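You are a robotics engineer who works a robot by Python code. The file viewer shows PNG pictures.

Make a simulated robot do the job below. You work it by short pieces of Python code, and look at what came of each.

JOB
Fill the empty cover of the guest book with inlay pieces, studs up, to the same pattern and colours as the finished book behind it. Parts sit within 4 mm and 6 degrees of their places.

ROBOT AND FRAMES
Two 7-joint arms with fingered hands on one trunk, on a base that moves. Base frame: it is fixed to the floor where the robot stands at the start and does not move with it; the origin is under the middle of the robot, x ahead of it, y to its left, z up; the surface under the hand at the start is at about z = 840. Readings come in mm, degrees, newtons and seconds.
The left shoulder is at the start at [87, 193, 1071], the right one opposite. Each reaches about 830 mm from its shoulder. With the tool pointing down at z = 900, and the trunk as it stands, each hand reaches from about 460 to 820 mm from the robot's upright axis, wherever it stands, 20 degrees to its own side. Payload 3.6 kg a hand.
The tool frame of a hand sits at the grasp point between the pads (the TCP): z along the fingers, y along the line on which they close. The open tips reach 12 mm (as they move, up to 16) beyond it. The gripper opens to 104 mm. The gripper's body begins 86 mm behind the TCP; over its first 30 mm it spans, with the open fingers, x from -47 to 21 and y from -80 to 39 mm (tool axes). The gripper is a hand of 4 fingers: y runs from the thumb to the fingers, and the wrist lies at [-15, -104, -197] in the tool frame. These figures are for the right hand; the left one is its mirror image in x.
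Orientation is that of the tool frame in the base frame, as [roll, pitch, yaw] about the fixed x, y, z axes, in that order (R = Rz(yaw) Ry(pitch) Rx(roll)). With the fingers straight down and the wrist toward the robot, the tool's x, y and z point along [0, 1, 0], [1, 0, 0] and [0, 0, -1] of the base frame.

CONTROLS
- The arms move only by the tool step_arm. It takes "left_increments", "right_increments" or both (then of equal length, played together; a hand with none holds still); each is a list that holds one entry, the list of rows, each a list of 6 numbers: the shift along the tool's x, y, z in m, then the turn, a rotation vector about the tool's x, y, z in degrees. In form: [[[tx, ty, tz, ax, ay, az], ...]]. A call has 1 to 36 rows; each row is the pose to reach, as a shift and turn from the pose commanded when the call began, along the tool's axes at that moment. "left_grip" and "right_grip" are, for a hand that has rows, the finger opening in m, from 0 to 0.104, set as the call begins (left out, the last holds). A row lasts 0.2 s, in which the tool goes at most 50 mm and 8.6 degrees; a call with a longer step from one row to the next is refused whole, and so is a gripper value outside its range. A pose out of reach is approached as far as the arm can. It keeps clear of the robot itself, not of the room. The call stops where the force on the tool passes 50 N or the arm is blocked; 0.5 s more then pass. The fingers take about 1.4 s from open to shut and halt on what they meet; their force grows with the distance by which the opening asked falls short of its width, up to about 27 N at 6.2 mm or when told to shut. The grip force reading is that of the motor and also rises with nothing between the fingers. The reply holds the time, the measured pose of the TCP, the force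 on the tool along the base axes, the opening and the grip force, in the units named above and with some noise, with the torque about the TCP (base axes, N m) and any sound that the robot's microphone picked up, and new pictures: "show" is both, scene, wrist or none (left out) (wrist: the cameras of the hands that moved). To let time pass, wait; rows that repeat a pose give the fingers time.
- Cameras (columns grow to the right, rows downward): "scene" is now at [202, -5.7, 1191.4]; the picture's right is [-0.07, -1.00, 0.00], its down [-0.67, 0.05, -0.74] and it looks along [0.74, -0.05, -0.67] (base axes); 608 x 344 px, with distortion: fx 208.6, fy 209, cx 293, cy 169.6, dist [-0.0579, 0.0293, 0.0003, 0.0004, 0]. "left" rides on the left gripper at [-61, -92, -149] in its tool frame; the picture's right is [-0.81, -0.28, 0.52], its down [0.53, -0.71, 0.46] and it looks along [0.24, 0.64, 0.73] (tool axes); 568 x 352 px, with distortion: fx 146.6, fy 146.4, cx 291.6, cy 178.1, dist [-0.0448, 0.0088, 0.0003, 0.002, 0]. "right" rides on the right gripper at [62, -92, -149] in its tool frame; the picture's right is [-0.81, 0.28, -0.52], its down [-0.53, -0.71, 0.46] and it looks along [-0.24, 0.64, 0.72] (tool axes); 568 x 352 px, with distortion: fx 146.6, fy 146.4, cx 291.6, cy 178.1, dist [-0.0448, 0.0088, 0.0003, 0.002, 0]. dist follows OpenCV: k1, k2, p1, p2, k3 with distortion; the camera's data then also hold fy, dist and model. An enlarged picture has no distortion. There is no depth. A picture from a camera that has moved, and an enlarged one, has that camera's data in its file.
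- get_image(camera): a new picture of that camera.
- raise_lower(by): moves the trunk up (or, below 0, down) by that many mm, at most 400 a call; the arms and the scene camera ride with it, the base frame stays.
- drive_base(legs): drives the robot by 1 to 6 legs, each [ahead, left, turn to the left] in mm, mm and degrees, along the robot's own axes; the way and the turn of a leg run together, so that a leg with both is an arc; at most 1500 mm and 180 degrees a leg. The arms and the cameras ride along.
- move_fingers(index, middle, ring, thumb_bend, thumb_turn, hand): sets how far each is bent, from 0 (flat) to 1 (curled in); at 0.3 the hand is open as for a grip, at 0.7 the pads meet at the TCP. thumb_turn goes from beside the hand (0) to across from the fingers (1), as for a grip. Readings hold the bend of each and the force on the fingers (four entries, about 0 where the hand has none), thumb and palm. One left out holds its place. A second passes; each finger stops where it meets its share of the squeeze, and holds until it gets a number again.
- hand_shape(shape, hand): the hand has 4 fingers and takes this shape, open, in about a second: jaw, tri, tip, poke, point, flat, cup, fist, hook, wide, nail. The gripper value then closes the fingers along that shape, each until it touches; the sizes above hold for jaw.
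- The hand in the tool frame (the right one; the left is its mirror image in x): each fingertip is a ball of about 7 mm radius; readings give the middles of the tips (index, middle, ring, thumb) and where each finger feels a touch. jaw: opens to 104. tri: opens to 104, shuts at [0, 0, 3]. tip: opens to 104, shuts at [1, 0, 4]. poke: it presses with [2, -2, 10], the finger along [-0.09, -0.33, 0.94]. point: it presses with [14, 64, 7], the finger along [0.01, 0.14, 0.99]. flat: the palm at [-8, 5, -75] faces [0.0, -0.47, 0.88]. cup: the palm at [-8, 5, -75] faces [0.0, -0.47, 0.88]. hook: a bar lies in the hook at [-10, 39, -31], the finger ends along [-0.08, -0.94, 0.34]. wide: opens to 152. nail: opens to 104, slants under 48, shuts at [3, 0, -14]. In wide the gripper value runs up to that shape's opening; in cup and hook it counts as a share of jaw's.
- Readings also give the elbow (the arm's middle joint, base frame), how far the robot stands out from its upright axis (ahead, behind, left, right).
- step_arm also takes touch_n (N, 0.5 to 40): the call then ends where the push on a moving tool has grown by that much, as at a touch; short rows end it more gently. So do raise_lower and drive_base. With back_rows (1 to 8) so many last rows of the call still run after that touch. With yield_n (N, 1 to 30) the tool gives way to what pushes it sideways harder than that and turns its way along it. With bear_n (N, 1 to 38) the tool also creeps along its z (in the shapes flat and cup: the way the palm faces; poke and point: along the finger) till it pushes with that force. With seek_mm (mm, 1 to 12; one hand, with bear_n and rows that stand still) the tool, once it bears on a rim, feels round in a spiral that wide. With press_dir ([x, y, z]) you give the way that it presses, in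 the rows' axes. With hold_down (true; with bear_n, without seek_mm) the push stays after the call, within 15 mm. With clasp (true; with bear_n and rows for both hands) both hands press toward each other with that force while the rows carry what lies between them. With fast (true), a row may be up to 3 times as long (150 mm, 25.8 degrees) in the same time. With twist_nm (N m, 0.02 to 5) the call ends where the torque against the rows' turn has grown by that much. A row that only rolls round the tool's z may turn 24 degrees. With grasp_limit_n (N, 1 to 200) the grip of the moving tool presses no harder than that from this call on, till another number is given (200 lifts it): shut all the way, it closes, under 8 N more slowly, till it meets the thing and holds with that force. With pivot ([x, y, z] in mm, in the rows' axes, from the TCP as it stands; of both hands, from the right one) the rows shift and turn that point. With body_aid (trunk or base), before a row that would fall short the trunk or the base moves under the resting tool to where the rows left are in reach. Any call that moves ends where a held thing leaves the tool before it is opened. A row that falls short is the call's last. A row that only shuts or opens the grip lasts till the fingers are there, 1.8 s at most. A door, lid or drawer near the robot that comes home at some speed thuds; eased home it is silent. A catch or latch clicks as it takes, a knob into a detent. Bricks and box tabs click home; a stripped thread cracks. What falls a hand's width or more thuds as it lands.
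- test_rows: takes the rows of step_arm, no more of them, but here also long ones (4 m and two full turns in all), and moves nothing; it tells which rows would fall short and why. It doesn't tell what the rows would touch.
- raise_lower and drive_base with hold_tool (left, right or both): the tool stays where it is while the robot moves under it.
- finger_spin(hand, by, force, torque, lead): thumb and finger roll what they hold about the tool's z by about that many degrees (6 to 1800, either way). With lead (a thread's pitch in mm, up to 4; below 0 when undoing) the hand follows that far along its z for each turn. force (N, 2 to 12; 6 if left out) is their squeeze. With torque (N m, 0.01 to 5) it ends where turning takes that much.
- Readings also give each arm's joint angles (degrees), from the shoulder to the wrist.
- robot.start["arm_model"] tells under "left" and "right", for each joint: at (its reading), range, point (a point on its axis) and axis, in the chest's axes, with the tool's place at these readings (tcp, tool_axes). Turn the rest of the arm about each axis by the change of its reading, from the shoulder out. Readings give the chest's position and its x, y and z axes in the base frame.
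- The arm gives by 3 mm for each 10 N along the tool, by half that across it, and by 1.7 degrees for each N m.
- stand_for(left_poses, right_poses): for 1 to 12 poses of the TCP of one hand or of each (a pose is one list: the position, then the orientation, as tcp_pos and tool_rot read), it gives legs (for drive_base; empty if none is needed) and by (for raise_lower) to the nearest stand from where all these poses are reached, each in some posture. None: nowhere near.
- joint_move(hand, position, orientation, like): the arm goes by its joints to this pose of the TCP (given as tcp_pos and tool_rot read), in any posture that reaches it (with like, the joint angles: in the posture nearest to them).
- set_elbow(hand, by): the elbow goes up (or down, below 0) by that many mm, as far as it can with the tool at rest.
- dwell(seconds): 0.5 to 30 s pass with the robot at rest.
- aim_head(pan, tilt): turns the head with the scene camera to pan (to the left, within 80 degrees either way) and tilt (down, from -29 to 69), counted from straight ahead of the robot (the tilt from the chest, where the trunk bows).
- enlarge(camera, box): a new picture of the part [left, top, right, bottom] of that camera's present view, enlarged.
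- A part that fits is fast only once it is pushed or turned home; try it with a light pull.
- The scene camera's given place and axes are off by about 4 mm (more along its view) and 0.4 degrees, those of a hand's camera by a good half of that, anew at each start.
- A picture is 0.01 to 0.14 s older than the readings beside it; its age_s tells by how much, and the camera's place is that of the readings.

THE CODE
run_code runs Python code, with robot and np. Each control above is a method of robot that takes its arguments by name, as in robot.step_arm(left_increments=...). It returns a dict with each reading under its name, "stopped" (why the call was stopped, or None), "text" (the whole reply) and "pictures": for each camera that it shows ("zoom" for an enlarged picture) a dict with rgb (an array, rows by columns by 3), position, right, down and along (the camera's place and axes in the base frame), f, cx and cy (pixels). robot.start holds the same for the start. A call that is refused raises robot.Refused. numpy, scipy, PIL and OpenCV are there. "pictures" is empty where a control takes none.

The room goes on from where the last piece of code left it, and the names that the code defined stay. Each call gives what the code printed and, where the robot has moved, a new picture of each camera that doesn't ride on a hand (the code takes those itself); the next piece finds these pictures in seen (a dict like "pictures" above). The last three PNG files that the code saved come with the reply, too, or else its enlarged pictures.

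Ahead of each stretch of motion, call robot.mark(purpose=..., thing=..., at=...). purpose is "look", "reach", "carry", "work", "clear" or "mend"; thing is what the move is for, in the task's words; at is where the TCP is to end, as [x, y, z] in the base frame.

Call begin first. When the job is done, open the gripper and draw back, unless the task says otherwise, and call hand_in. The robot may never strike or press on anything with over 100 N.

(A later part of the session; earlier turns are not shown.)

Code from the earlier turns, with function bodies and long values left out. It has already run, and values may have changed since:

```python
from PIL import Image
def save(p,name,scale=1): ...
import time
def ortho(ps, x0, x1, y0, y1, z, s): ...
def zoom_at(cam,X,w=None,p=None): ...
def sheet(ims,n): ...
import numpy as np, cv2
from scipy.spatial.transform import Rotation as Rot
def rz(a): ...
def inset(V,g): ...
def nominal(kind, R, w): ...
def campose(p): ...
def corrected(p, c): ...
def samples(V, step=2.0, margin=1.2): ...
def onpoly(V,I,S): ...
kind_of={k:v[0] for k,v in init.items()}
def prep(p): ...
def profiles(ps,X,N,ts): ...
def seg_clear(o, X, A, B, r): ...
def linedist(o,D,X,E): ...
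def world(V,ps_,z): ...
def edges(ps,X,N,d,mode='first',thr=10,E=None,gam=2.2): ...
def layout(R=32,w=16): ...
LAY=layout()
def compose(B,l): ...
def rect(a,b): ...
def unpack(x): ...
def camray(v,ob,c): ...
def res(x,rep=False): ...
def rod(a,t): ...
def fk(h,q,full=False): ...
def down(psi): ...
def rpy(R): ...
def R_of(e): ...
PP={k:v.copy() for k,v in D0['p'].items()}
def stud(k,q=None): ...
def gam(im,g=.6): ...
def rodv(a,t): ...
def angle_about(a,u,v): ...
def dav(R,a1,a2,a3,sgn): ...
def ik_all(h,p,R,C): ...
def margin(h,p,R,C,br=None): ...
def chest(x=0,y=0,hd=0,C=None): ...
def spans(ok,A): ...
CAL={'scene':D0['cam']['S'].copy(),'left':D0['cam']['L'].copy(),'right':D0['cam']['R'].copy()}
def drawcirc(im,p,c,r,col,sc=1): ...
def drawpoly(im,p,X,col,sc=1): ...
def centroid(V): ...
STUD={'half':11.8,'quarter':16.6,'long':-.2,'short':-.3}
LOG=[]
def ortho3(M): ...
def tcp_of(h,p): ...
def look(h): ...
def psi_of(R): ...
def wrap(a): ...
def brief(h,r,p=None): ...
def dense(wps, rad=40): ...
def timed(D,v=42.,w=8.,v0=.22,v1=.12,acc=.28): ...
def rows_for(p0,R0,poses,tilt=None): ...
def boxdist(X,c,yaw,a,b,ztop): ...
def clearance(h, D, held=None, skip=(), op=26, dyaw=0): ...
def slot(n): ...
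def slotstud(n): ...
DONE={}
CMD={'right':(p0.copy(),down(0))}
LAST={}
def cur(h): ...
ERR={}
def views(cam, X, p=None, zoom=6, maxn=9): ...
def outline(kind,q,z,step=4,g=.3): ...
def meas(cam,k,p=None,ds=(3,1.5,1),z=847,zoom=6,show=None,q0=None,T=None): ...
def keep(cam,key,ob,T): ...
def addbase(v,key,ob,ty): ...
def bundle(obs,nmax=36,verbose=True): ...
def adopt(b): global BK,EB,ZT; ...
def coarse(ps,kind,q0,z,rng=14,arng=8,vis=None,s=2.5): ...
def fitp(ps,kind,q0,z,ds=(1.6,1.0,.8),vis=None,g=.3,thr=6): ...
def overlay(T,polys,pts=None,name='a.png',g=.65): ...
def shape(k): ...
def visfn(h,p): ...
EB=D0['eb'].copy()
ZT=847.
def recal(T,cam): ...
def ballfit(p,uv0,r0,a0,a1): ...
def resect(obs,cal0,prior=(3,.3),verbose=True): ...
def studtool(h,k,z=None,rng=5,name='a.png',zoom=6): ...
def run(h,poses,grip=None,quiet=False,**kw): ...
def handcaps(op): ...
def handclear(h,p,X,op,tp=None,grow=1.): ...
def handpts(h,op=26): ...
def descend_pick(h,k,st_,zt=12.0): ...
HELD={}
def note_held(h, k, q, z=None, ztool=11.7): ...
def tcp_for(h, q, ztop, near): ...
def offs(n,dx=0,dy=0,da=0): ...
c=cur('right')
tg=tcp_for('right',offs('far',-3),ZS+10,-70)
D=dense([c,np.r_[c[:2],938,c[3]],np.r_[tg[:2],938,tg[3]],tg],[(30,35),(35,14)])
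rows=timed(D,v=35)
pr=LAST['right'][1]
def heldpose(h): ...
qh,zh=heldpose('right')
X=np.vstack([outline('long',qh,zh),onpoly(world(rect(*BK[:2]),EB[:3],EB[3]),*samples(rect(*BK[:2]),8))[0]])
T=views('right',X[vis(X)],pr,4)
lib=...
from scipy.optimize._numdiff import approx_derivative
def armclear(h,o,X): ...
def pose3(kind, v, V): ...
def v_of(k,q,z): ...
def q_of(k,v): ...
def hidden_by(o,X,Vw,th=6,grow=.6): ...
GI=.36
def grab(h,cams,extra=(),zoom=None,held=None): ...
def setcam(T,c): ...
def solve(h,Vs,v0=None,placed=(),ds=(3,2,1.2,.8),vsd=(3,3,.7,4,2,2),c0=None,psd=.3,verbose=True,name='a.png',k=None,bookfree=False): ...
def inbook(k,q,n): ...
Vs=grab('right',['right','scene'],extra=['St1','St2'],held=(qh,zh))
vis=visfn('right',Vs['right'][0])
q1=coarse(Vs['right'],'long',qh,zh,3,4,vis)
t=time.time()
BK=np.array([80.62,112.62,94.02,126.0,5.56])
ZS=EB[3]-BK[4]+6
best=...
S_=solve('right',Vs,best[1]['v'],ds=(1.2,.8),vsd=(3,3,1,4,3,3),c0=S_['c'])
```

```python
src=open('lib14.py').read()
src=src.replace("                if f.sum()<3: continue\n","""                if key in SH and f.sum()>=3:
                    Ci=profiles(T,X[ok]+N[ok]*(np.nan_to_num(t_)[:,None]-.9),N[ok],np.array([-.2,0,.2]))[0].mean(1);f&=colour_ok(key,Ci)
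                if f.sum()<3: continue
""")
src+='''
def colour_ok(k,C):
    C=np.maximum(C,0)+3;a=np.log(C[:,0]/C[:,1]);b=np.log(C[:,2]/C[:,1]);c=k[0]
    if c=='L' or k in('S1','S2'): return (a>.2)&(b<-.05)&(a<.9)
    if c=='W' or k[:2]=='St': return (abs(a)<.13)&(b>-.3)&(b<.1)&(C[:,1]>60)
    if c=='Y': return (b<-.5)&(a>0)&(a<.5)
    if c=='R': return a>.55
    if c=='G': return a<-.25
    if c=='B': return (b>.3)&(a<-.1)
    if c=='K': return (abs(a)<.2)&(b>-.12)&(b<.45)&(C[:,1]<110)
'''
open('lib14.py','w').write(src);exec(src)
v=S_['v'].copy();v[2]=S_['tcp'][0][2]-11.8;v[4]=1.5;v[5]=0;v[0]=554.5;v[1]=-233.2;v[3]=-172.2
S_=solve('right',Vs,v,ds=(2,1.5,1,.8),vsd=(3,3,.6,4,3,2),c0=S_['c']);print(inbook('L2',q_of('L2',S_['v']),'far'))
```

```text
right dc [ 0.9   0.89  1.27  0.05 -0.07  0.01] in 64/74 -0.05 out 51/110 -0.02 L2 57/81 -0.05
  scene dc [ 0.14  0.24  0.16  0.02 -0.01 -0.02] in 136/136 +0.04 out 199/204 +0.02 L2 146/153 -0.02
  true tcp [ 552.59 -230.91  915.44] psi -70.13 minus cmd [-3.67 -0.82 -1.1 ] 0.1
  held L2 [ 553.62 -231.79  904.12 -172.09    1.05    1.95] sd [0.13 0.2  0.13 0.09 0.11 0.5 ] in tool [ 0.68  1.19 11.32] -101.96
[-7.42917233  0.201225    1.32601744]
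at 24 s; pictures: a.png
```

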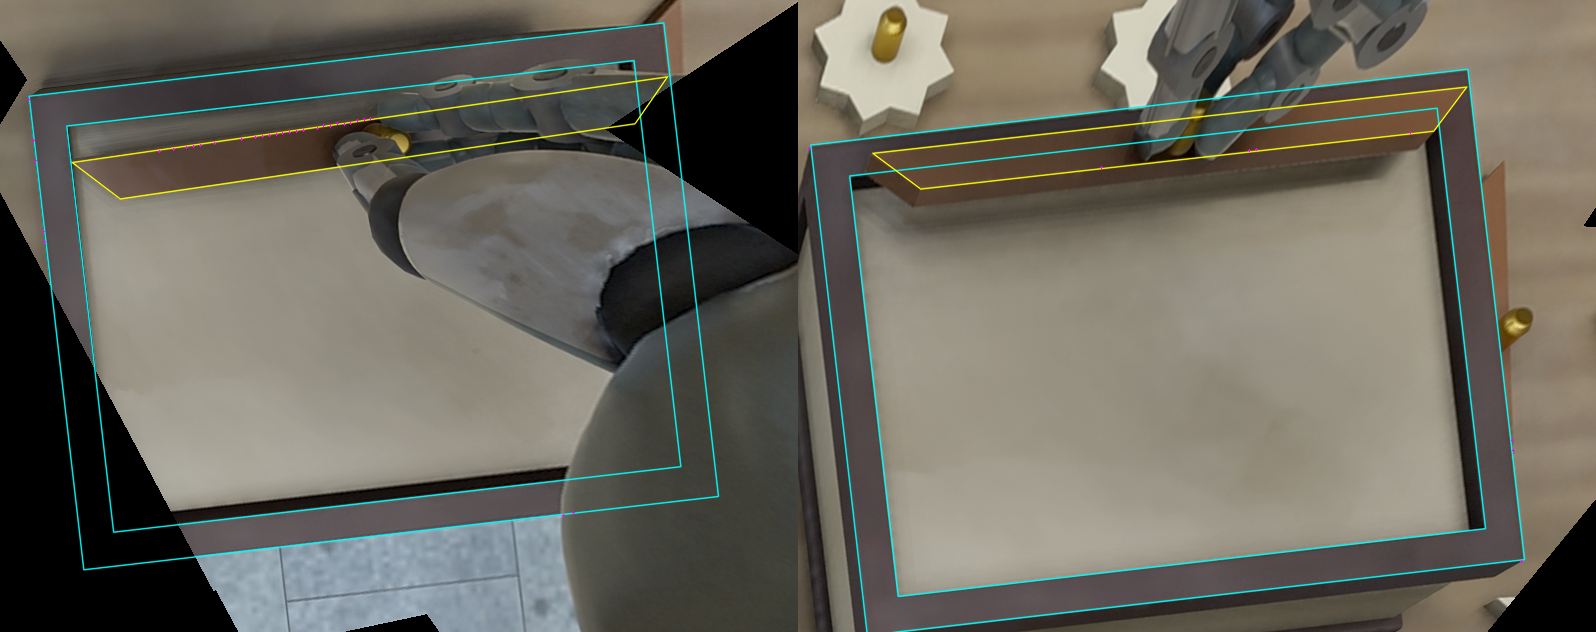

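```python
lib=r'''
def R6(q): 
    q=np.asarray(q,float);return down(q[3]) if len(q)<6 else Rot.from_rotvec(np.radians([q[4],q[5],0])).as_matrix()@down(q[3])
def six(p,R,near=None):
    z=-R[:,2];ax=np.cross([0,0,1.],z);n=np.linalg.norm(ax);rv=ax/(n+1e-12)*np.arctan2(n,z[2]);psi=psi_of(Rot.from_rotvec(-rv).as_matrix()@R)
    if near is not None: psi=near+wrap(psi-near)
    return np.r_[p,psi,np.degrees(rv[:2])]
def pad(q): return np.r_[q,np.zeros(6-len(q))]
PSI_={'right':0.,'left':0.}
def cur(h): return six(*CMD[h],PSI_[h])
def rows_for(p0,R0,poses):
    return [[*map(float,(R0.T@(np.asarray(q[:3])-p0))/1000),*map(float,Rot.from_matrix(R0.T@R6(q)).as_rotvec(degrees=True))] for q in poses]
def dense(wps,rad=40):
    W=np.array([pad(w) for w in wps],float);sc=np.array([1,1,1,2.0,2,2]);out=[W[0]]
    L=[np.linalg.norm((W[i+1]-W[i])*sc) for i in range(len(W)-1)]
    for i in range(1,len(W)-1):
        r=rad[i-1] if isinstance(rad,list) else rad
        r1,r2=(r if np.ndim(r) else (r,r))
        a=W[i]+(W[i-1]-W[i])*min(r1/max(L[i-1],1e-6),.9 if i==1 else .5);b=W[i]+(W[i+1]-W[i])*min(r2/max(L[i],1e-6),.9 if i==len(W)-2 else .5)
        for t in np.linspace(0,1,15): out.append((1-t)**2*a+2*t*(1-t)*W[i]+t*t*b)
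    out.append(W[-1]);out=np.array(out);D=[out[0]]
    for a,b in zip(out[:-1],out[1:]):
        n=max(1,int(np.linalg.norm((b-a)*sc)/2))
        for t in np.arange(1,n+1)/n: D.append(a+(b-a)*t)
    return np.array(D)
def timed(D,v=42.,w=8.,v0=.22,v1=.12,acc=.28):
    d=np.diff(D,axis=0);ds=np.maximum(np.linalg.norm(d[:,:3],axis=1)/v,np.linalg.norm(d[:,3:],axis=1)/w)+1e-9;s=np.r_[0,np.cumsum(ds)]
    sp=np.minimum(1,np.minimum(np.sqrt(v0**2+2*acc*s),np.sqrt(v1**2+2*acc*.7*(s[-1]-s))))
    t=np.r_[0,np.cumsum(ds/((sp[1:]+sp[:-1])/2))];n=max(1,int(np.ceil(t[-1])))
    return np.stack([np.interp(np.arange(1,n+1)/n*t[-1],t,D[:,i]) for i in range(D.shape[1])],1)
def run(h,poses,grip=None,quiet=False,**kw):
    poses=[pad(q) for q in poses];p0,R0=CMD[h];rows=rows_for(p0,R0,poses);a={h+'_increments':[rows]}
    if grip is not None: a[h+'_grip']=grip/1000
    r=robot.step_arm(**a,**kw);p=look(h);t,R=tcp_of(h,p);PSI_[h]=poses[-1][3]
    if r['stopped'] or any(k in kw for k in('bear_n','yield_n')): CMD[h]=(t.copy(),R.copy());ERR[h]=np.zeros(6)
    else: CMD[h]=(np.array(poses[-1][:3],float),R6(poses[-1]));ERR[h]=six(t,R,poses[-1][3])-poses[-1]
    LAST[h]=(r,p);LOG.append((h,{k:v for k,v in r.items() if k!='pictures'},campose(p),np.array(poses[-1])))
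    if not quiet:
        s='%.1fs %s cam-cmd %s read-cmd %s F %s open %.1f ff %s q %s'%(r['clock'],poses[-1].round(1).tolist(),ERR[h].round(2).tolist(),(r[h+'_tcp_pos']-CMD[h][0]).round(1).tolist(),r[h+'_force'],r[h+'_opening'],[r[h+'_finger forces'][i] for i in(0,1,4)],np.round(r[h+'_joint angles'],1).tolist())
        for k in r:
            if k not in robot.start and k!='pictures' and 'allow a turn' not in k and (k.startswith(h) or not k.startswith(('left','right'))): s+=' | %s: %s'%(k,r[k])
        print(s)
    return r
def want(h,S_,q,ztop,level=(1,1)):
    # commanded pose that brings the held piece from its measured pose to q, top at ztop
    k=HELD[h]['k'];v=S_['v'];per={'star':45,'cross':90}.get(kind_of[k],360);da=(q[2]-v[3]+per/2)%per-per/2
    A=rz(v[3])[:2,:2];tl=A@((A.T@v[4:6])*level)
    dR=rz(da)@Rot.from_rotvec(np.radians([-tl[0],-tl[1],0])).as_matrix();t=S_['tcp'][0]
    tn=np.r_[stud(k,q),ztop]+dR@(t-v[:3]);p0,R0=CMD[h]
    return six(p0+tn-t,dR@R0,PSI_[h])
def inhand(h,S_):
    t,R=S_['tcp'];v=S_['v'];Rp=pose3('x',v,np.zeros((1,2)))[1];HELD[h].update(s=(v[:3]-t)@R,R=R.T@Rp,dyaw=wrap(v[3]-psi_of(R)))
def v_pred(h,tp=None):
    t,R=tp or tcp_of(h,LAST[h][1]);H=HELD[h];Rp=R@H['R'];n=Rp[:,2];ax=np.cross([0,0,1.],n);rv=ax/(np.linalg.norm(ax)+1e-12)*np.arccos(min(1,n[2]));Ry=Rot.from_rotvec(-rv).as_matrix()@Rp
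    return np.r_[t+R@H['s'],np.degrees(np.arctan2(Ry[1,0],Ry[0,0])),np.degrees(rv[:2])]
TRUE=[]
def check(h,n,cams=None,placed=(),vsd=(1,1,.5,1.5,1.5,1.5),search=False,name='a.png',keepv=True):
    k=HELD[h]['k'];v=v_pred(h);cams=cams or [h,'scene'];Vs=grab(h,cams,held=(q_of(k,v),v[2]))
    s0=solve(h,Vs,v,ds=(3,1.5),vsd=(3,3,3,.01,.01,.01),verbose=False,name=None,nopiece=True);v=v_pred(h,s0['tcp'])
    if search:
        T=setcam(Vs[h],s0['c'][h]);q=coarse(T,kind_of[k],q_of(k,v),v[2],3,4 if len(shape(k))==4 else 10,visfn(h,Vs[h][0]));v[:4]=v_of(k,q,v[2])[:4]
    S_=solve(h,Vs,v,placed=placed,ds=(2.5,1.8,1.2,.8) if search else (1.6,1,.8),vsd=vsd,c0=s0['c'],name=name)
    if keepv: inhand(h,S_)
    S_['Vs']=Vs;S_['off']=inbook(k,q_of(k,S_['v']),n);TRUE.append((h,len(LOG)-1,six(*S_['tcp'],PSI_[h]),cur(h)))
    print('  => off',S_['off'].round(2),'height %.2f'%(S_['v'][2]-ZS),'tilt',S_['v'][4:].round(2))
    return S_
'''
open('lib15.py','w').write(lib);exec(lib)
src=open('lib14.py').read().replace("k=None,bookfree=False):","k=None,bookfree=False,nopiece=False):").replace("+list(placed)+([k] if k else [])\n    for it","+list(placed)+([k] if k and not nopiece else [])\n    for it")
open('lib14.py','w').write(src);exec(src)
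PSI_['right']=-70;inhand('right',S_);TRUE.append(('right',len(LOG)-1,six(*S_['tcp'],-70),cur('right')))
tg=want('right',S_,offs('far',-3),ZS+7.5,level=(1,0));print(cur('right').round(2),tg.round(2))
r=run('right',timed(dense([cur('right'),tg]),v=4,v0=.7,v1=.3,acc=.5))
S_=check('right','far')
```

```text
[ 556.26 -230.09  916.54  -70.23    0.     -0.  ] [ 5.6067e+02 -2.2950e+02  9.1077e+02 -7.1560e+01 -1.3000e+00 -1.5000e-01]
25.6s [560.7, -229.5, 910.8, -71.6, -1.3, -0.2] cam-cmd [-1.53, -0.19, 0.65, -0.12, 0.05, 0.08] read-cmd [0.6, 0.8, -1.0] F [-0.5, 0.0, -0.1] open 1.5 ff [4.7, 3.7, 5.8] q [144.4, 36.8, -110.5, 99.5, -104.4, 104.7, -51.0] | right_touch: [[4.2, 4.7, 4.3], [-4.9, 5.6, 4.0], None, [-0.4, -4.1, 3.7]]
  right dc [ 0.62  1.53  0.4   0.03 -0.05  0.1 ] in 47/83 -0.11 out 48/109 -0.02 L2 64/82 -0.07
  scene dc [ 0.22  0.14  0.01  0.01 -0.02 -0.  ] in 136/136 +0.03 out 195/203 +0.02 L2 144/153 -0.03
  true tcp [ 557.82 -229.46  910.65] psi -71.71 minus cmd [-2.85  0.04 -0.12] -0.15
  held L2 [ 5.5891e+02 -2.3056e+02  8.9952e+02 -1.7367e+02 -9.0000e-02  2.0500e+00] sd [0.14 0.2  0.14 0.1  0.11 0.48] in tool [ 0.74  1.15 11.15] -101.96
  => off [-2.03  0.81 -0.26] height 8.65 tilt [-0.09  2.05]
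at 26 s; pictures: scene, a.png
```

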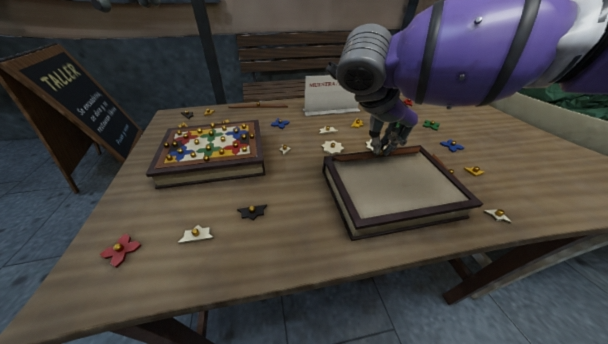

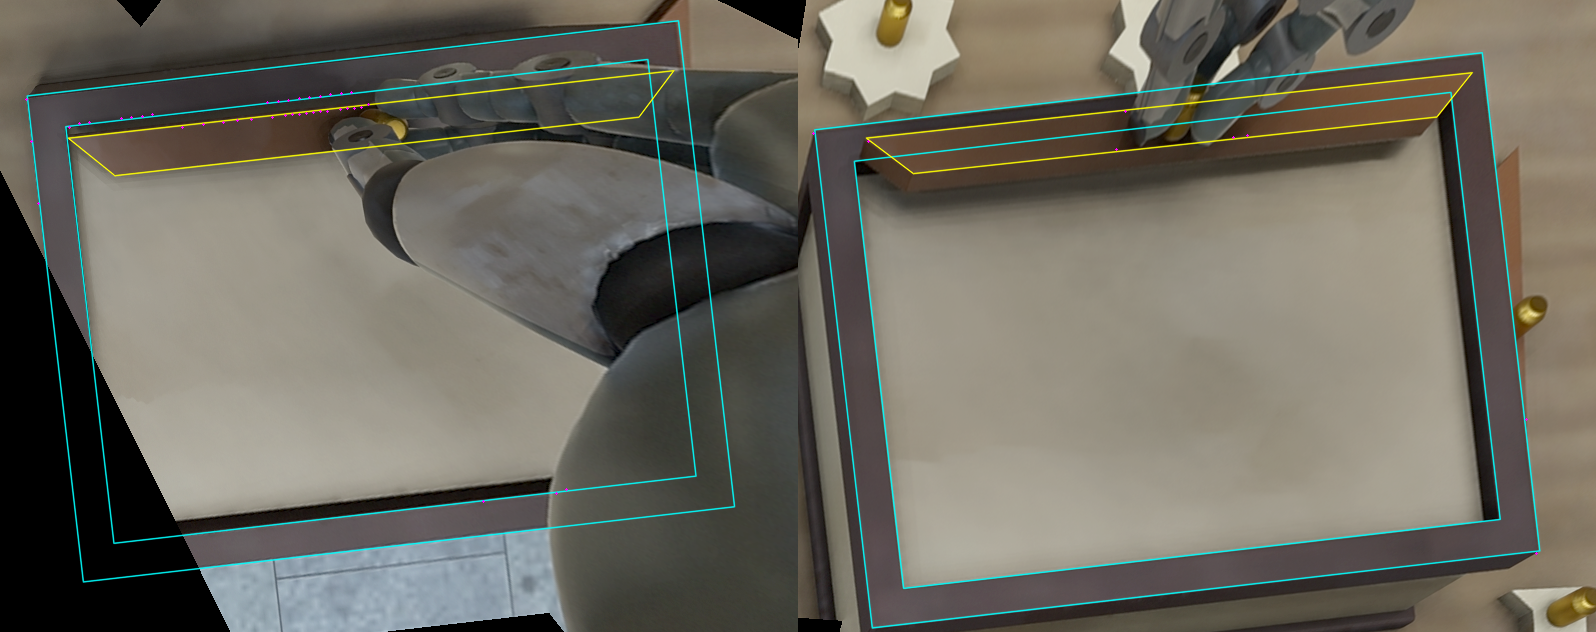

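```python
tg=want('right',S_,offs('far',-2),ZS+6.3,level=(0,0));print((tg-cur('right')).round(2))
r=run('right',timed(dense([cur('right'),tg]),v=2,v0=.9,v1=.5,acc=.5))
S_=check('right','far',name=None)
```

```text
[ 0.12 -0.81 -2.35  0.26  0.   -0.01]
26.5s [560.8, -230.3, 908.4, -71.3, -1.3, -0.2] cam-cmd [-0.83, 1.1, 0.17, 0.15, 0.11, 0.04] read-cmd [0.3, 0.6, -0.6] F [0.2, 0.5, 0.0] open 0.0 ff [3.3, 3.1, 5.3] q [144.0, 37.2, -110.7, 99.9, -105.0, 104.1, -51.3] | right_touch: [[4.9, 5.5, 4.5], [-5.0, 5.1, 4.5], None, [-0.9, -4.4, 3.5]]
  right dc [ 1.34  1.11  2.04 -0.    0.05  0.03] in 60/84 -0.05 out 44/107 -0.01 L2 5/76 -0.20
  scene dc [ 0.33  0.   -0.11  0.01 -0.03  0.01] in 136/137 +0.03 out 192/203 +0.02 L2 12/154 -0.07
  true tcp [ 558.1  -230.85  907.4 ] psi -71.19 minus cmd [-2.69 -0.54 -1.03] 0.1
  held L2 [ 558.68 -232.03  896.79 -172.02    0.92    2.22] sd [0.35 0.97 0.33 0.56 0.62 1.26] in tool [ 0.23  1.08 10.63] -100.83
  => off [-2.43 -0.62  1.39] height 5.92 tilt [0.92 2.22]
at 26 s; pictures: scene, 272_zoom.png, 273_zoom.png, 274_zoom.png
```

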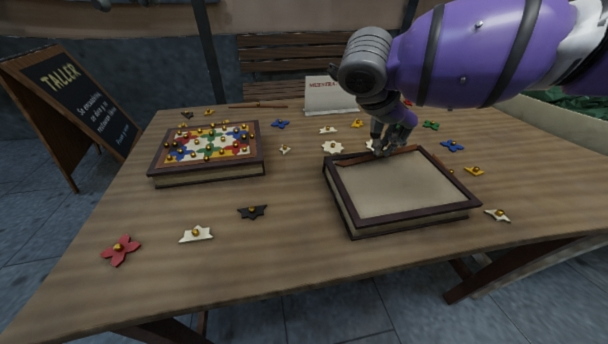

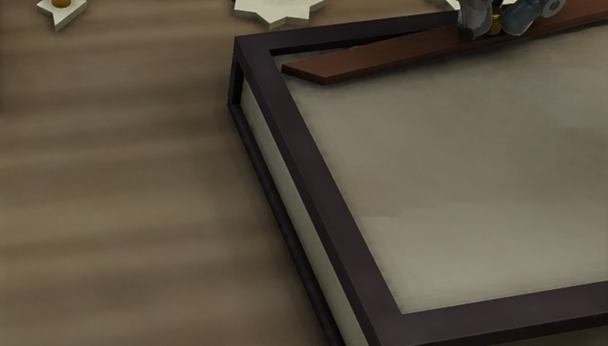

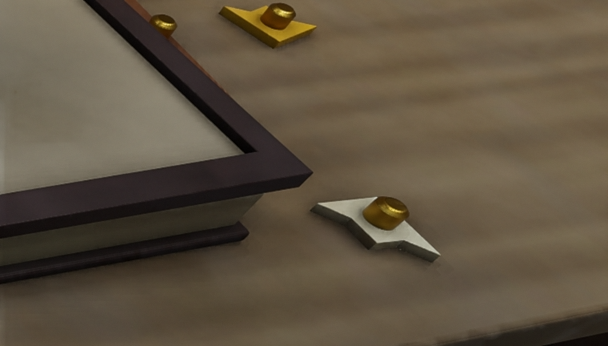

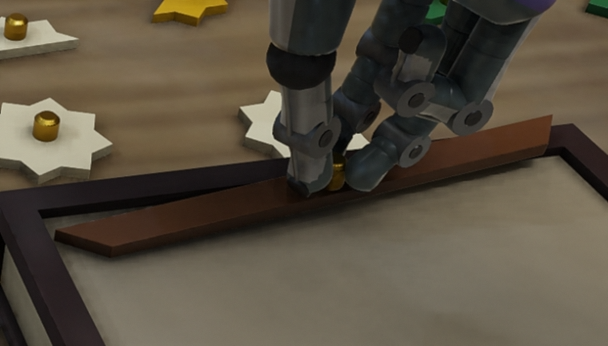

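```python
print(LAST['right'][0]['right_fingertips'],LAST['right'][0]['right_gripper_force'])
def multi(h,S_,k,yaws,tilts,axis=4):
    Vs=S_['Vs'];res=[]
    Tc={c:setcam(Vs[c],S_['c'][c]) for c in Vs};V=shape(k);I,S=samples(V,4,2)
    for a in yaws:
        for t_ in tilts:
            for dz in(-1,0,1):
                v=S_['v'].copy();v[3]+=a;v[axis]=t_;v[2]+=dz;X,E=onpoly(pose3(kind_of[k],v,V)[0],I,S);N=np.c_[E[:,1],-E[:,0],0*E[:,0]];sc=0
                for c,T in Tc.items():
                    C,ok,_=profiles(T,X,N,np.array([-1.2,1.2]));sc+=(colour_ok(k,C[:,0])&ok).sum()+.7*((np.linalg.norm(C[:,0]-C[:,1],axis=1)>10)&ok&colour_ok(k,C[:,0])).sum()
                res.append((sc,v))
    res.sort(key=lambda r:-r[0]);return res
res_=multi('right',S_,'L2',np.arange(-2,9,1.),np.arange(-5,3,1.));print([(s,v.round(1).tolist()) for s,v in res_[:3]])
Vs=S_['Vs'];S2_=solve('right',Vs,res_[0][1],ds=(2.5,1.8,1.2,.8),vsd=(2,2,1,3,3,3),c0=S_['c']);print(inbook('L2',q_of('L2',S2_['v']),'far'),S2_['v'][2]-ZS)
Image.fromarray(sheet([gam(zoom_at('scene',S2_['v'][:3]+[0,0,8],45)['rgb']),gam(zoom_at('right',S2_['v'][:3]+[0,0,8],45)['rgb'])],2)).save('b.png')
```

```text
[[9.0, 7.8, 4.0], [-8.7, 9.2, 4.2], [-25.9, -3.6, -63.6], [-1.4, -9.3, 4.0]] 5.2
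[(np.float64(237.6), [558.7, -232.0, 896.8, -168.0, -3.0, 2.2]), (np.float64(235.89999999999998), [558.7, -232.0, 895.8, -168.0, -3.0, 2.2]), (np.float64(233.5), [558.7, -232.0, 895.8, -167.0, -3.0, 2.2])]
  right dc [1.63 1.03 1.89 0.01 0.01 0.1 ] in 60/83 -0.03 out 45/106 +0.00 L2 52/78 -0.09
  scene dc [ 0.36  0.01 -0.14  0.02 -0.04  0.02] in 156/159 +0.02 out 189/190 +0.02 L2 134/151 -0.01
  true tcp [ 558.1  -230.88  907.62] psi -71.22 minus cmd [-2.69 -0.57 -0.81] 0.08
  held L2 [ 559.57 -232.25  895.93 -166.96   -1.46   -1.37] sd [0.14 0.21 0.14 0.09 0.15 0.54] in tool [ 0.99  1.52 11.72] -95.75
[-1.57489024 -0.93592088  6.45188883] 5.048495478026894
at 26 s; pictures: a.png, b.png
```

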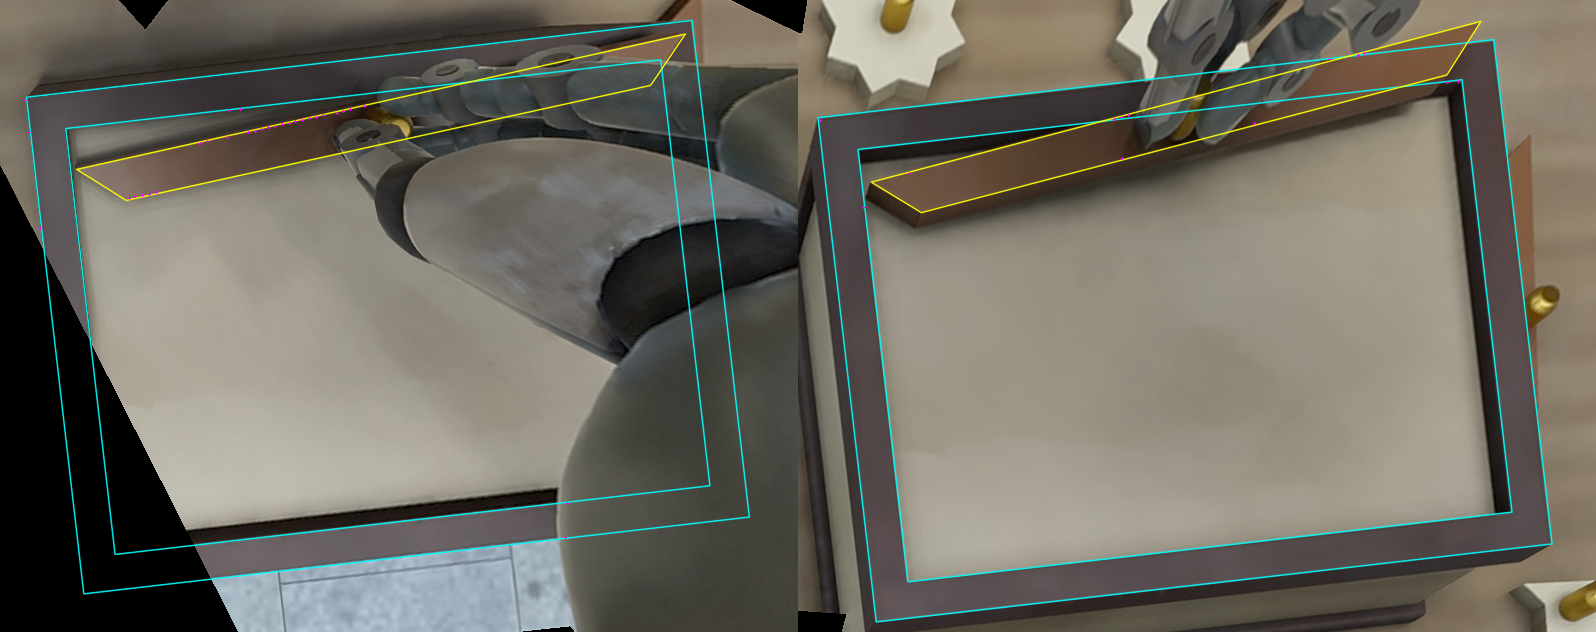

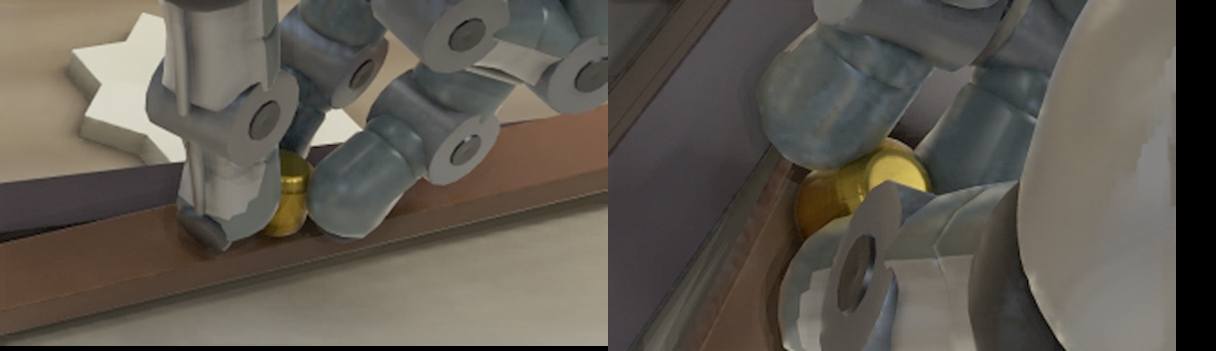

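```python
S_=S2_;inhand('right',S_)
tg=want('right',S_,offs('far',-2.8,0.1),ZS+5.3,level=(0,0));print((tg-cur('right')).round(2))
r=run('right',timed(dense([cur('right'),tg]),v=2,w=2.5,v0=.7,v1=.3,acc=.5));print(r['right_fingertips'])
S_=check('right','far',search=True,vsd=(2,2,1,3,3,3))
```

```text
[-1.17  1.04  0.25 -6.45 -0.01  0.15]
27.5s [559.6, -229.3, 908.7, -77.8, -1.3, -0.0] cam-cmd [0.75, -0.83, 0.93, 0.08, 0.19, 0.1] read-cmd [0.7, 0.5, -1.5] F [0.7, 0.0, 0.2] open 0.0 ff [4.9, 3.2, 5.7] q [144.8, 34.5, -113.4, 96.3, -101.0, 104.5, -46.3] | right_touch: [[4.9, 4.8, 4.4], [-5.1, 5.8, 3.2], None, [0.1, -4.2, 3.6]]
[[9.0, 8.7, 5.4], [-8.7, 9.2, 4.2], [-25.9, -3.6, -63.6], [-0.5, -9.1, 2.5]]
  right dc [ 0.79  1.61  0.53  0.03 -0.03  0.11] in 48/77 -0.12 out 108/170 -0.01 L2 65/81 -0.03
  scene dc [ 0.29  0.37 -0.01  0.05 -0.03 -0.01] in 136/136 +0.03 out 198/202 +0.03 L2 144/153 -0.00
  true tcp [ 558.84 -229.88  908.84] psi -77.72 minus cmd [-0.78 -0.61  0.16] 0.03
  held L2 [ 5.5983e+02 -2.3135e+02  8.9671e+02 -1.7442e+02 -9.3000e-01 -1.0000e-01] sd [0.11 0.21 0.13 0.09 0.1  0.5 ] in tool [ 0.7   1.41 12.16] -96.7
  => off [-1.21 -0.08 -1.  ] height 5.83 tilt [-0.93 -0.1 ]
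at 28 s; pictures: scene, a.png
```

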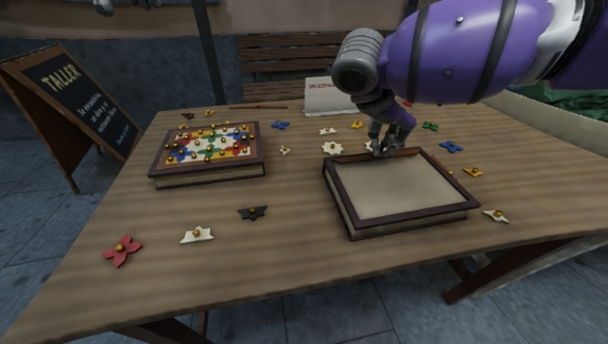

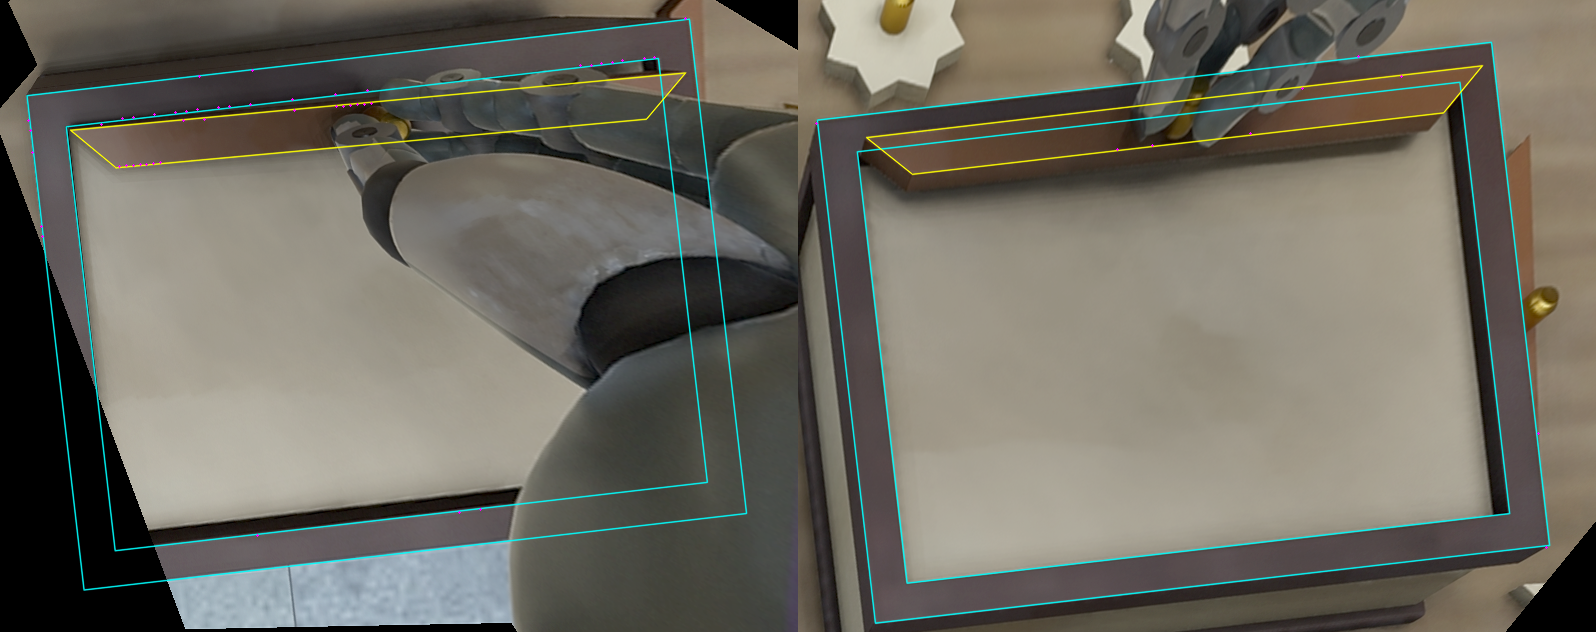

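```python
tg=want('right',S_,offs('far',-1.6,0.0),ZS+3.5,level=(1,0));tg2=tg.copy();tg2[2]-=3.3;print((tg-cur('right')).round(2))
r=run('right',timed(dense([cur('right'),tg,tg2],1.5),v=2,w=2.5,v0=.8,v1=.4,acc=.5),touch_n=2.5);print(r['right_fingertips'])
S_=check('right','far',search=True,vsd=(2,2,1,3,3,3))
```

```text
[-0.4  -0.18 -2.31  1.01  0.93  0.08]
28.6s [559.2, -229.5, 903.1, -76.7, -0.4, 0.1] cam-cmd [1.3, -0.42, -0.0, -0.1, 0.12, -0.24] read-cmd [1.8, 0.2, -1.5] F [-0.7, -0.3, 1.6] open 0.0 ff [4.9, 3.5, 6.1] q [144.4, 35.4, -113.3, 97.3, -101.5, 103.3, -46.5] | right_touch: [[4.7, 5.3, 5.3], [-6.0, 6.6, 3.6], None, [-0.3, -3.9, 3.8]]
[[9.0, 8.7, 5.4], [-8.7, 9.2, 4.2], [-25.9, -3.6, -63.6], [-0.5, -9.1, 2.5]]
  right dc [ 1.89  1.17  0.87 -0.06  0.03 -0.14] in 31/77 -0.29 out 107/166 -0.01 L2 66/76 -0.04
  scene dc [ 0.13  0.49  0.22  0.05  0.   -0.02] in 174/178 +0.02 out 190/196 +0.01 L2 139/154 -0.01
  true tcp [ 558.   -230.58  902.91] psi -76.79 minus cmd [-1.22 -1.13 -0.16] -0.04
  held L2 [ 5.5920e+02 -2.3189e+02  8.9115e+02 -1.7471e+02 -1.0000e-02 -8.0000e-02] sd [0.11 0.21 0.12 0.09 0.1  0.5 ] in tool [ 0.88  1.5  11.76] -97.92
  => off [-1.89 -0.53 -1.29] height 0.27 tilt [-0.01 -0.08]
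at 29 s; pictures: scene, a.png
```

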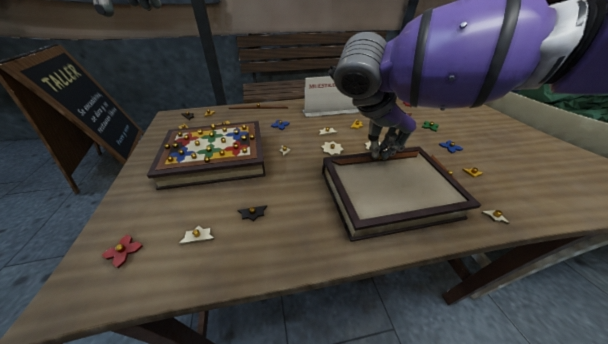

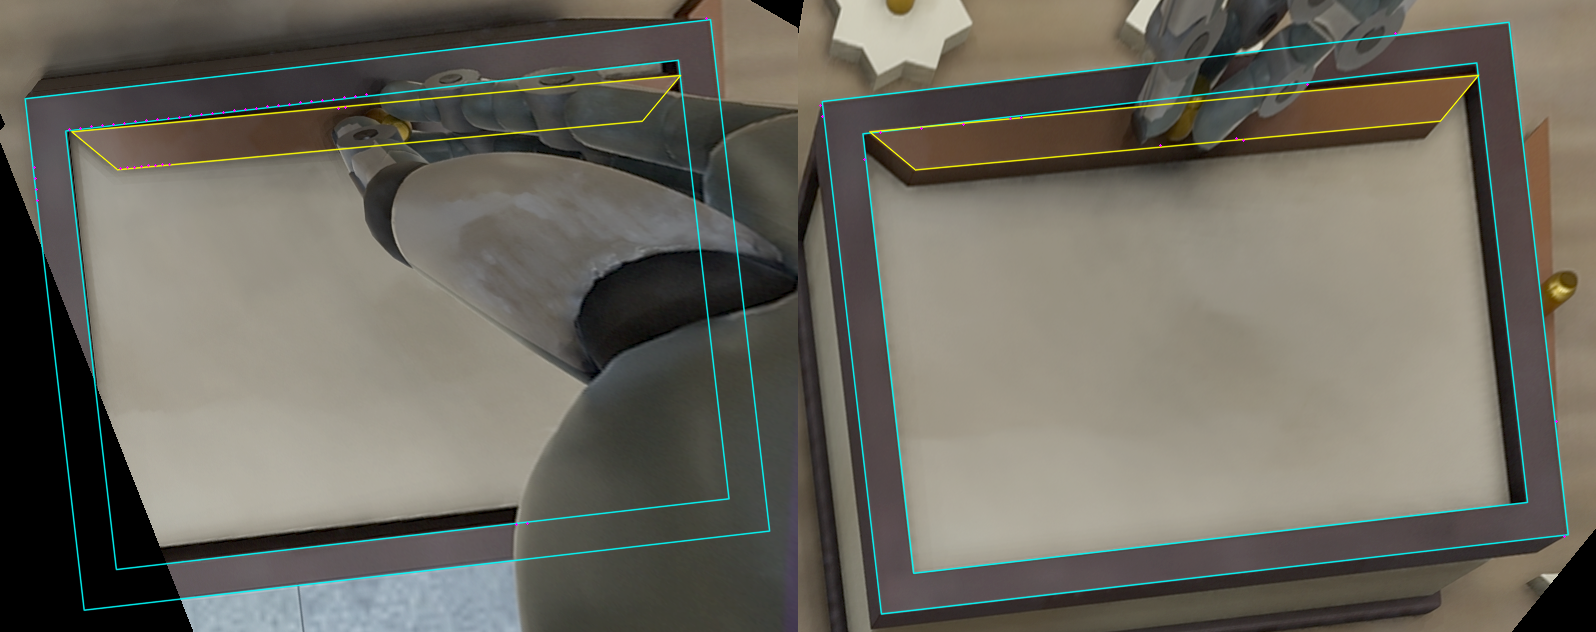

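```python
tg=want('right',S_,offs('far',1.3,0.0),S_['v'][2]+.1,level=(0,0));print((tg-cur('right')).round(2))
r=run('right',timed(dense([cur('right'),tg]),v=1.5,w=2.5,v0=.9,v1=.6,acc=.5),touch_n=2.5);print(r['right_fingertips'])
S_=check('right','far',search=True,vsd=(2,2,1,3,3,3))
```

```text
[ 3.08  0.87  0.1   1.29 -0.   -0.01]
29.5s [562.3, -228.6, 903.2, -75.5, -0.4, 0.1] cam-cmd [0.49, 0.74, 1.33, -0.02, -0.03, -0.15] read-cmd [0.8, 0.9, 0.3] F [-0.1, -0.6, 1.6] open 0.0 ff [4.7, 3.9, 5.8] q [144.4, 35.1, -113.3, 97.1, -102.0, 102.9, -47.6] | right_touch: [[4.6, 5.2, 4.0], [-4.8, 5.4, 4.5], None, [-0.3, -4.0, 4.8]]
[[9.0, 8.7, 5.4], [-8.7, 9.2, 4.2], [-25.9, -3.6, -63.6], [-0.5, -9.1, 2.5]]
  right dc [ 1.25  1.25  1.89 -0.08  0.1   0.09] in 30/78 -0.21 out 101/167 -0.01 L2 69/79 -0.02
  scene dc [ 0.03  0.38  0.2   0.03  0.01 -0.02] in 152/180 +0.01 out 194/202 +0.01 L2 138/155 +0.01
  true tcp [ 560.54 -228.98  903.26] psi -75.63 minus cmd [-1.76 -0.4   0.09] -0.17
  held L2 [ 5.6159e+02 -2.3041e+02  8.9124e+02 -1.7342e+02 -1.0000e-02  9.0000e-02] sd [0.11 0.21 0.13 0.09 0.11 0.51] in tool [ 0.68  1.56 12.04] -97.79
  => off [ 0.65  0.65 -0.01] height 0.36 tilt [-0.01  0.09]
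at 29 s; pictures: scene, a.png
```

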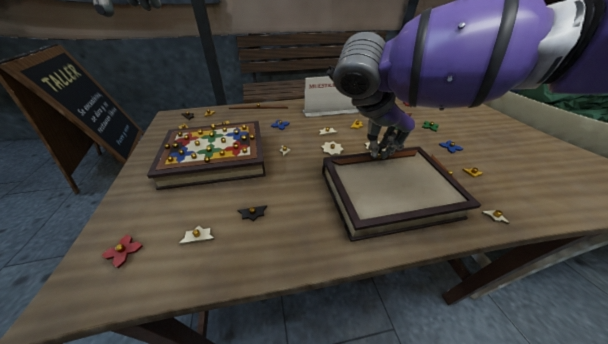

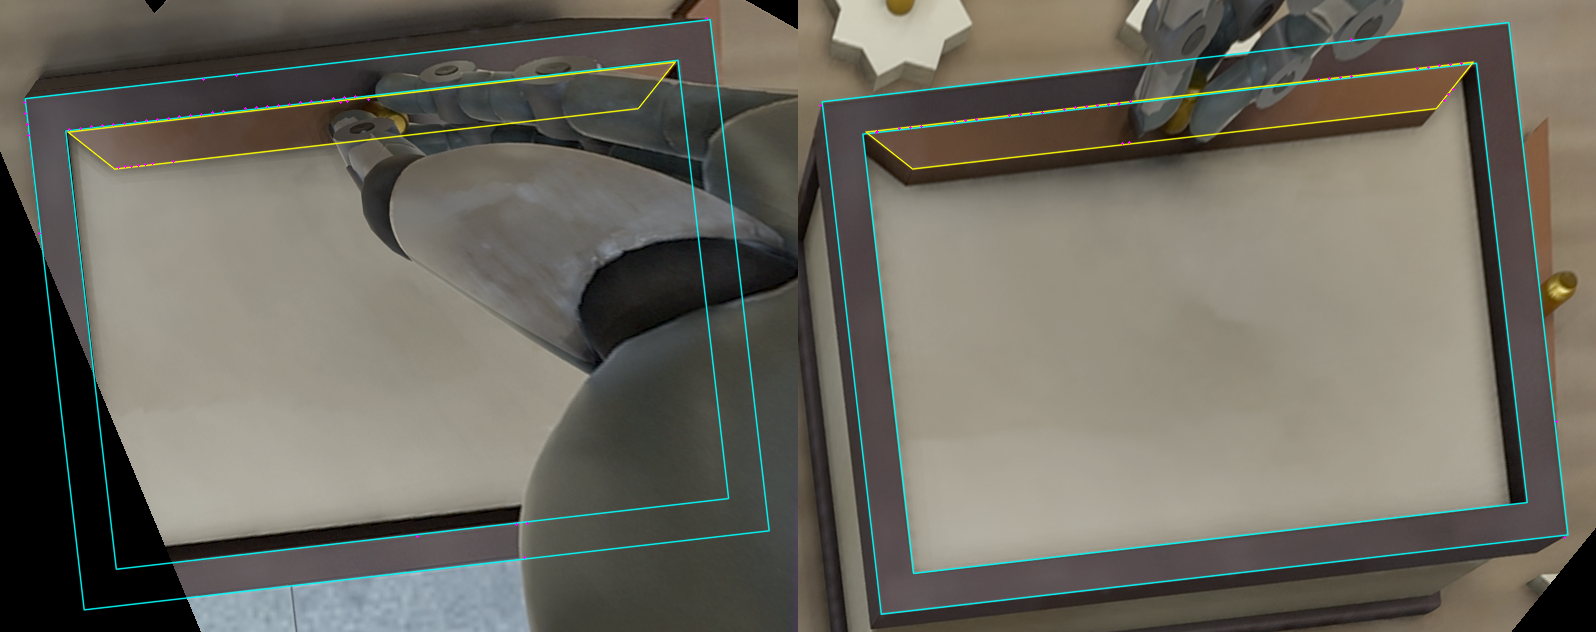

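```python
PP['L2']=q_of('L2',S_['v']);DONE['L2']='far'
lib=r'''
def chest_now(h='right'):
    r=LAST[h][0];return (np.array(r['chest position']),ortho3(np.array(r['chest axes']).T))
def dp(h,poses,C,q0=None,jump=22,ret=False):
    # best least joint margin along a path, elbow free
    prev=None;hist=[]
    for i,q in enumerate(poses):
        r=ik_all(h,q[:3],R6(q),C)
        if r is None: return (-99,i) if not ret else None
        Q,m,E=r;u=m>-8
        if not u.any(): return (float(m.max()),i) if not ret else None
        Q,m,E=Q[u],m[u],E[u]
        if prev is None:
            val=m.copy() if q0 is None else np.where(np.abs(Q-q0).max(1)<jump,np.maximum(m,10),-99);bp=None
        else:
            d=np.abs(Q[:,None]-prev[0][None]).max(-1);V=np.where(d<jump,prev[1][None]-d*1e-4,-99);bp=V.argmax(1);val=np.minimum(V.max(1),m)
        if val.max()<-50: return (-50,i) if not ret else None
        prev=(Q,val);hist.append((Q,E,bp))
    j=prev[1].argmax()
    if not ret: return float(prev[1][j]),prev[0][j]
    out=[]
    for Q,E,bp in hist[::-1]:
        out.append((Q[j],E[j]));j=bp[j] if bp is not None else j
    return prev[1].max(),out[::-1]
def test(h,poses):
    t=robot.test_rows(**{h+'_increments':[rows_for(*CMD[h],[pad(q) for q in poses])]})['text'];return ' / '.join(l for l in t.split('\n') if 'fingertips' not in l)
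def to_pick(h,k,psi,zc=None,zh=27.):
    c=cur(h);s=stud(k);zc=zc or max(c[2]+26,930);e=np.r_[ERR[h][:3]*0,0]
    lift=np.r_[c[:2],zc,c[3:]];return dense([c,lift,np.r_[s,zc,psi,0,0],np.r_[s,ZT+zh,psi,0,0]],[(zc-c[2]-13,45),(40,min(30,zc-ZT-zh-12))])
'''
open('lib16.py','w').write(lib);exec(lib)
print(PP['S2'])
for a in(-20,-12,-5):
    s=stud('S2');t_=slotstud('right')
    print(a,test('right',[np.r_[s,930,a],np.r_[s,859,a],np.r_[s,930,a],np.r_[t_,930,a+5],np.r_[t_,902,a+5]]),clearance('right',[np.r_[s,859,a]],skip=['S2'])['hand'])
D=to_pick('right','S2',-12);print(clearance('right',D,skip=['S2','L2']));print(timed(D).round(1)[:,:4])
```

```text
[ 534.94287195 -415.05274635   91.33163362]
-20 every row is in reach [('book', 18.2, np.float64(0.0)), ('Yq2', 40.4, np.float64(0.0)), ('Wq2', 74.9, np.float64(0.0))]
-12 every row is in reach [('book', 23.8, np.float64(0.0)), ('Yq2', 42.2, np.float64(0.0)), ('Wq2', 71.4, np.float64(0.0))]
-5 every row is in reach [('book', 28.9, np.float64(0.0)), ('Yq2', 44.3, np.float64(0.0)), ('Wq2', 69.1, np.float64(0.0))]
{'hand': [('book', 1.3, np.float64(0.0)), ('Yq2', 46.1, np.float64(1.0)), ('Wq2', 79.3, np.float64(1.0))]}
[[ 562.3 -228.7  917.1  -75.4]
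 [ 560.4 -241.3  927.6  -71.1]
 [ 557.6 -260.8  929.9  -64.5]
 [ 554.3 -283.   930.   -57. ]
 [ 551.1 -305.1  930.   -49.4]
 [ 547.8 -327.3  930.   -41.9]
 [ 544.6 -349.5  930.   -34.4]
 [ 541.3 -371.7  930.   -26.8]
 [ 538.3 -392.6  929.1  -19.7]
 [ 535.8 -409.6  919.8  -13.9]
 [ 534.9 -415.4  898.1  -12. ]
 [ 534.9 -415.4  882.4  -12. ]
 [ 534.9 -415.4  874.   -12. ]]
at 29 s; pictures: scene
```

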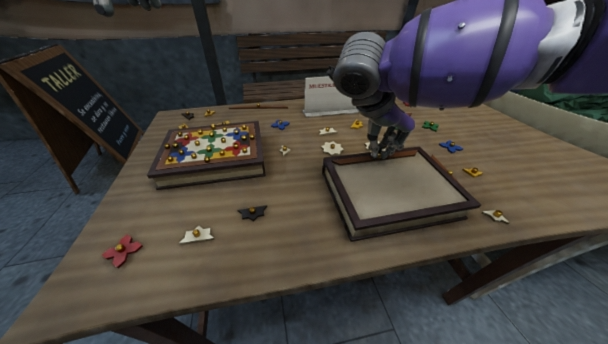

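```python
lib=r'''
def release(h,grip=22):
    c=cur(h);robot.mark(purpose='clear',thing=NAME[HELD[h]['k']],at=[float(v) for v in c[:3]+[0,0,14]])
    r=run(h,[c+[0,0,dz,0,0,0] for dz in(.7,1.3,5,14)],grip=grip,quiet=True);HELD.pop(h)
    if r['stopped']: print('STOPPED',r['stopped'])
    return r
def reach(h,k,psi,zc=930,via=None,zh=27.,go=True,rel=False,grip=24):
    c=cur(h);s=stud(k);pre=[]
    if rel: pre=[c+[0,0,dz,0,0,0] for dz in(.7,1.3,5,13)];c=pre[-1]
    W=[c]+([np.r_[c[:2],zc,c[3:]]] if c[2]<zc-3 else []);rad=[(zc-c[2],45)] if len(W)>1 else []
    for v in via or []: W.append(v);rad.append((80,80))
    W+=[np.r_[s,zc,psi,0,0],np.r_[s,ZT+zh,psi,0,0]];rad.append((40,min(30,zc-ZT-zh-12)))
    D=dense(W,rad);rows=pre+list(timed(D,v0=.35 if rel else .22));cl=clearance(h,D,skip=[k]);tt=test(h,rows[:36]);print('reach',k,len(rows),'rows',cl['hand'],tt)
    if go and tt.startswith('every') and cl['hand'][0][1]>1.5 and len(rows)<=36:
        robot.mark(purpose='reach',thing=NAME[k],at=[float(s[0]),float(s[1]),float(ZT+12)])
        if rel: HELD.pop(h)
        return run(h,rows,grip=grip)
    print('NOT MOVED')
def remeasure(ks,cam='scene',h='right',name='b.png',psd=1.):
    Vs=grab(h,[cam] if isinstance(cam,str) else cam);S_=solve(h,Vs,None,placed=ks,ds=(2,1.5,1,.7),psd=psd,name=name,verbose=False)
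    for k in ks:
        n=sum((abs(r)<.3).sum() for ob,r in zip(S_['obs'],S_['res']) if ob['key']==k)
        print('  ',k,DONE[k],'off',inbook(k,S_['p'][k],DONE[k]).round(2),'moved',(inbook(k,S_['p'][k],DONE[k])-inbook(k,PP[k],DONE[k])).round(2),'sd',S_['psd'][k].round(2),'n',n)
        if n>=15: PP[k]=S_['p'][k].copy()
    return S_
'''
open('lib17.py','w').write(lib);exec(lib)
cn={'K':'black','Y':'yellow','W':'white','R':'red','G':'green','B':'blue','L':'brown','S':'brown'}
NAME={k:('white' if k[:2]=='St' else cn[k[0]])+' '+{'half':'half star','quarter':'quarter star','cross':'cross','star':'star','long':'long strip','short':'short strip'}[kind_of[k]]+' inlay piece' for k in PP}
r=reach('right','S2',-10,rel=True)
if r:
    q,ob,T,st_=studtool('right','S2',rng=8);PP['S2']=q
    _=remeasure(['L2'])
```

```text
reach S2 16 rows [('L2', 10.6, np.float64(0.0)), ('book', 14.3, np.float64(0.0)), ('Yq2', 46.8, np.float64(1.0))] every row is in reach
33.9s [534.9, -415.4, 874.0, -10.0, 0.0, 0.0] cam-cmd [-1.74, 1.02, 0.49, -0.22, 0.15, -0.03] read-cmd [-1.8, 2.3, 0.4] F [-0.2, 0.1, 0.5] open 25.4 ff [0.1, 0.1, 0.0] q [143.8, 82.3, -112.0, 106.4, -111.5, 57.1, -138.7]
S2 [ 534.5  -413.96   91.73] d [-0.44  1.1   0.4 ] stud in tool [ 0.24  1.26 27.49] frac 0.93 n 109 mean -0.09
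   L2 far off [0.84 0.29 0.03] moved [ 0.19 -0.37  0.03] sd [0.12 0.38 0.09] n 169
at 34 s; pictures: scene, a.png, b.png
```

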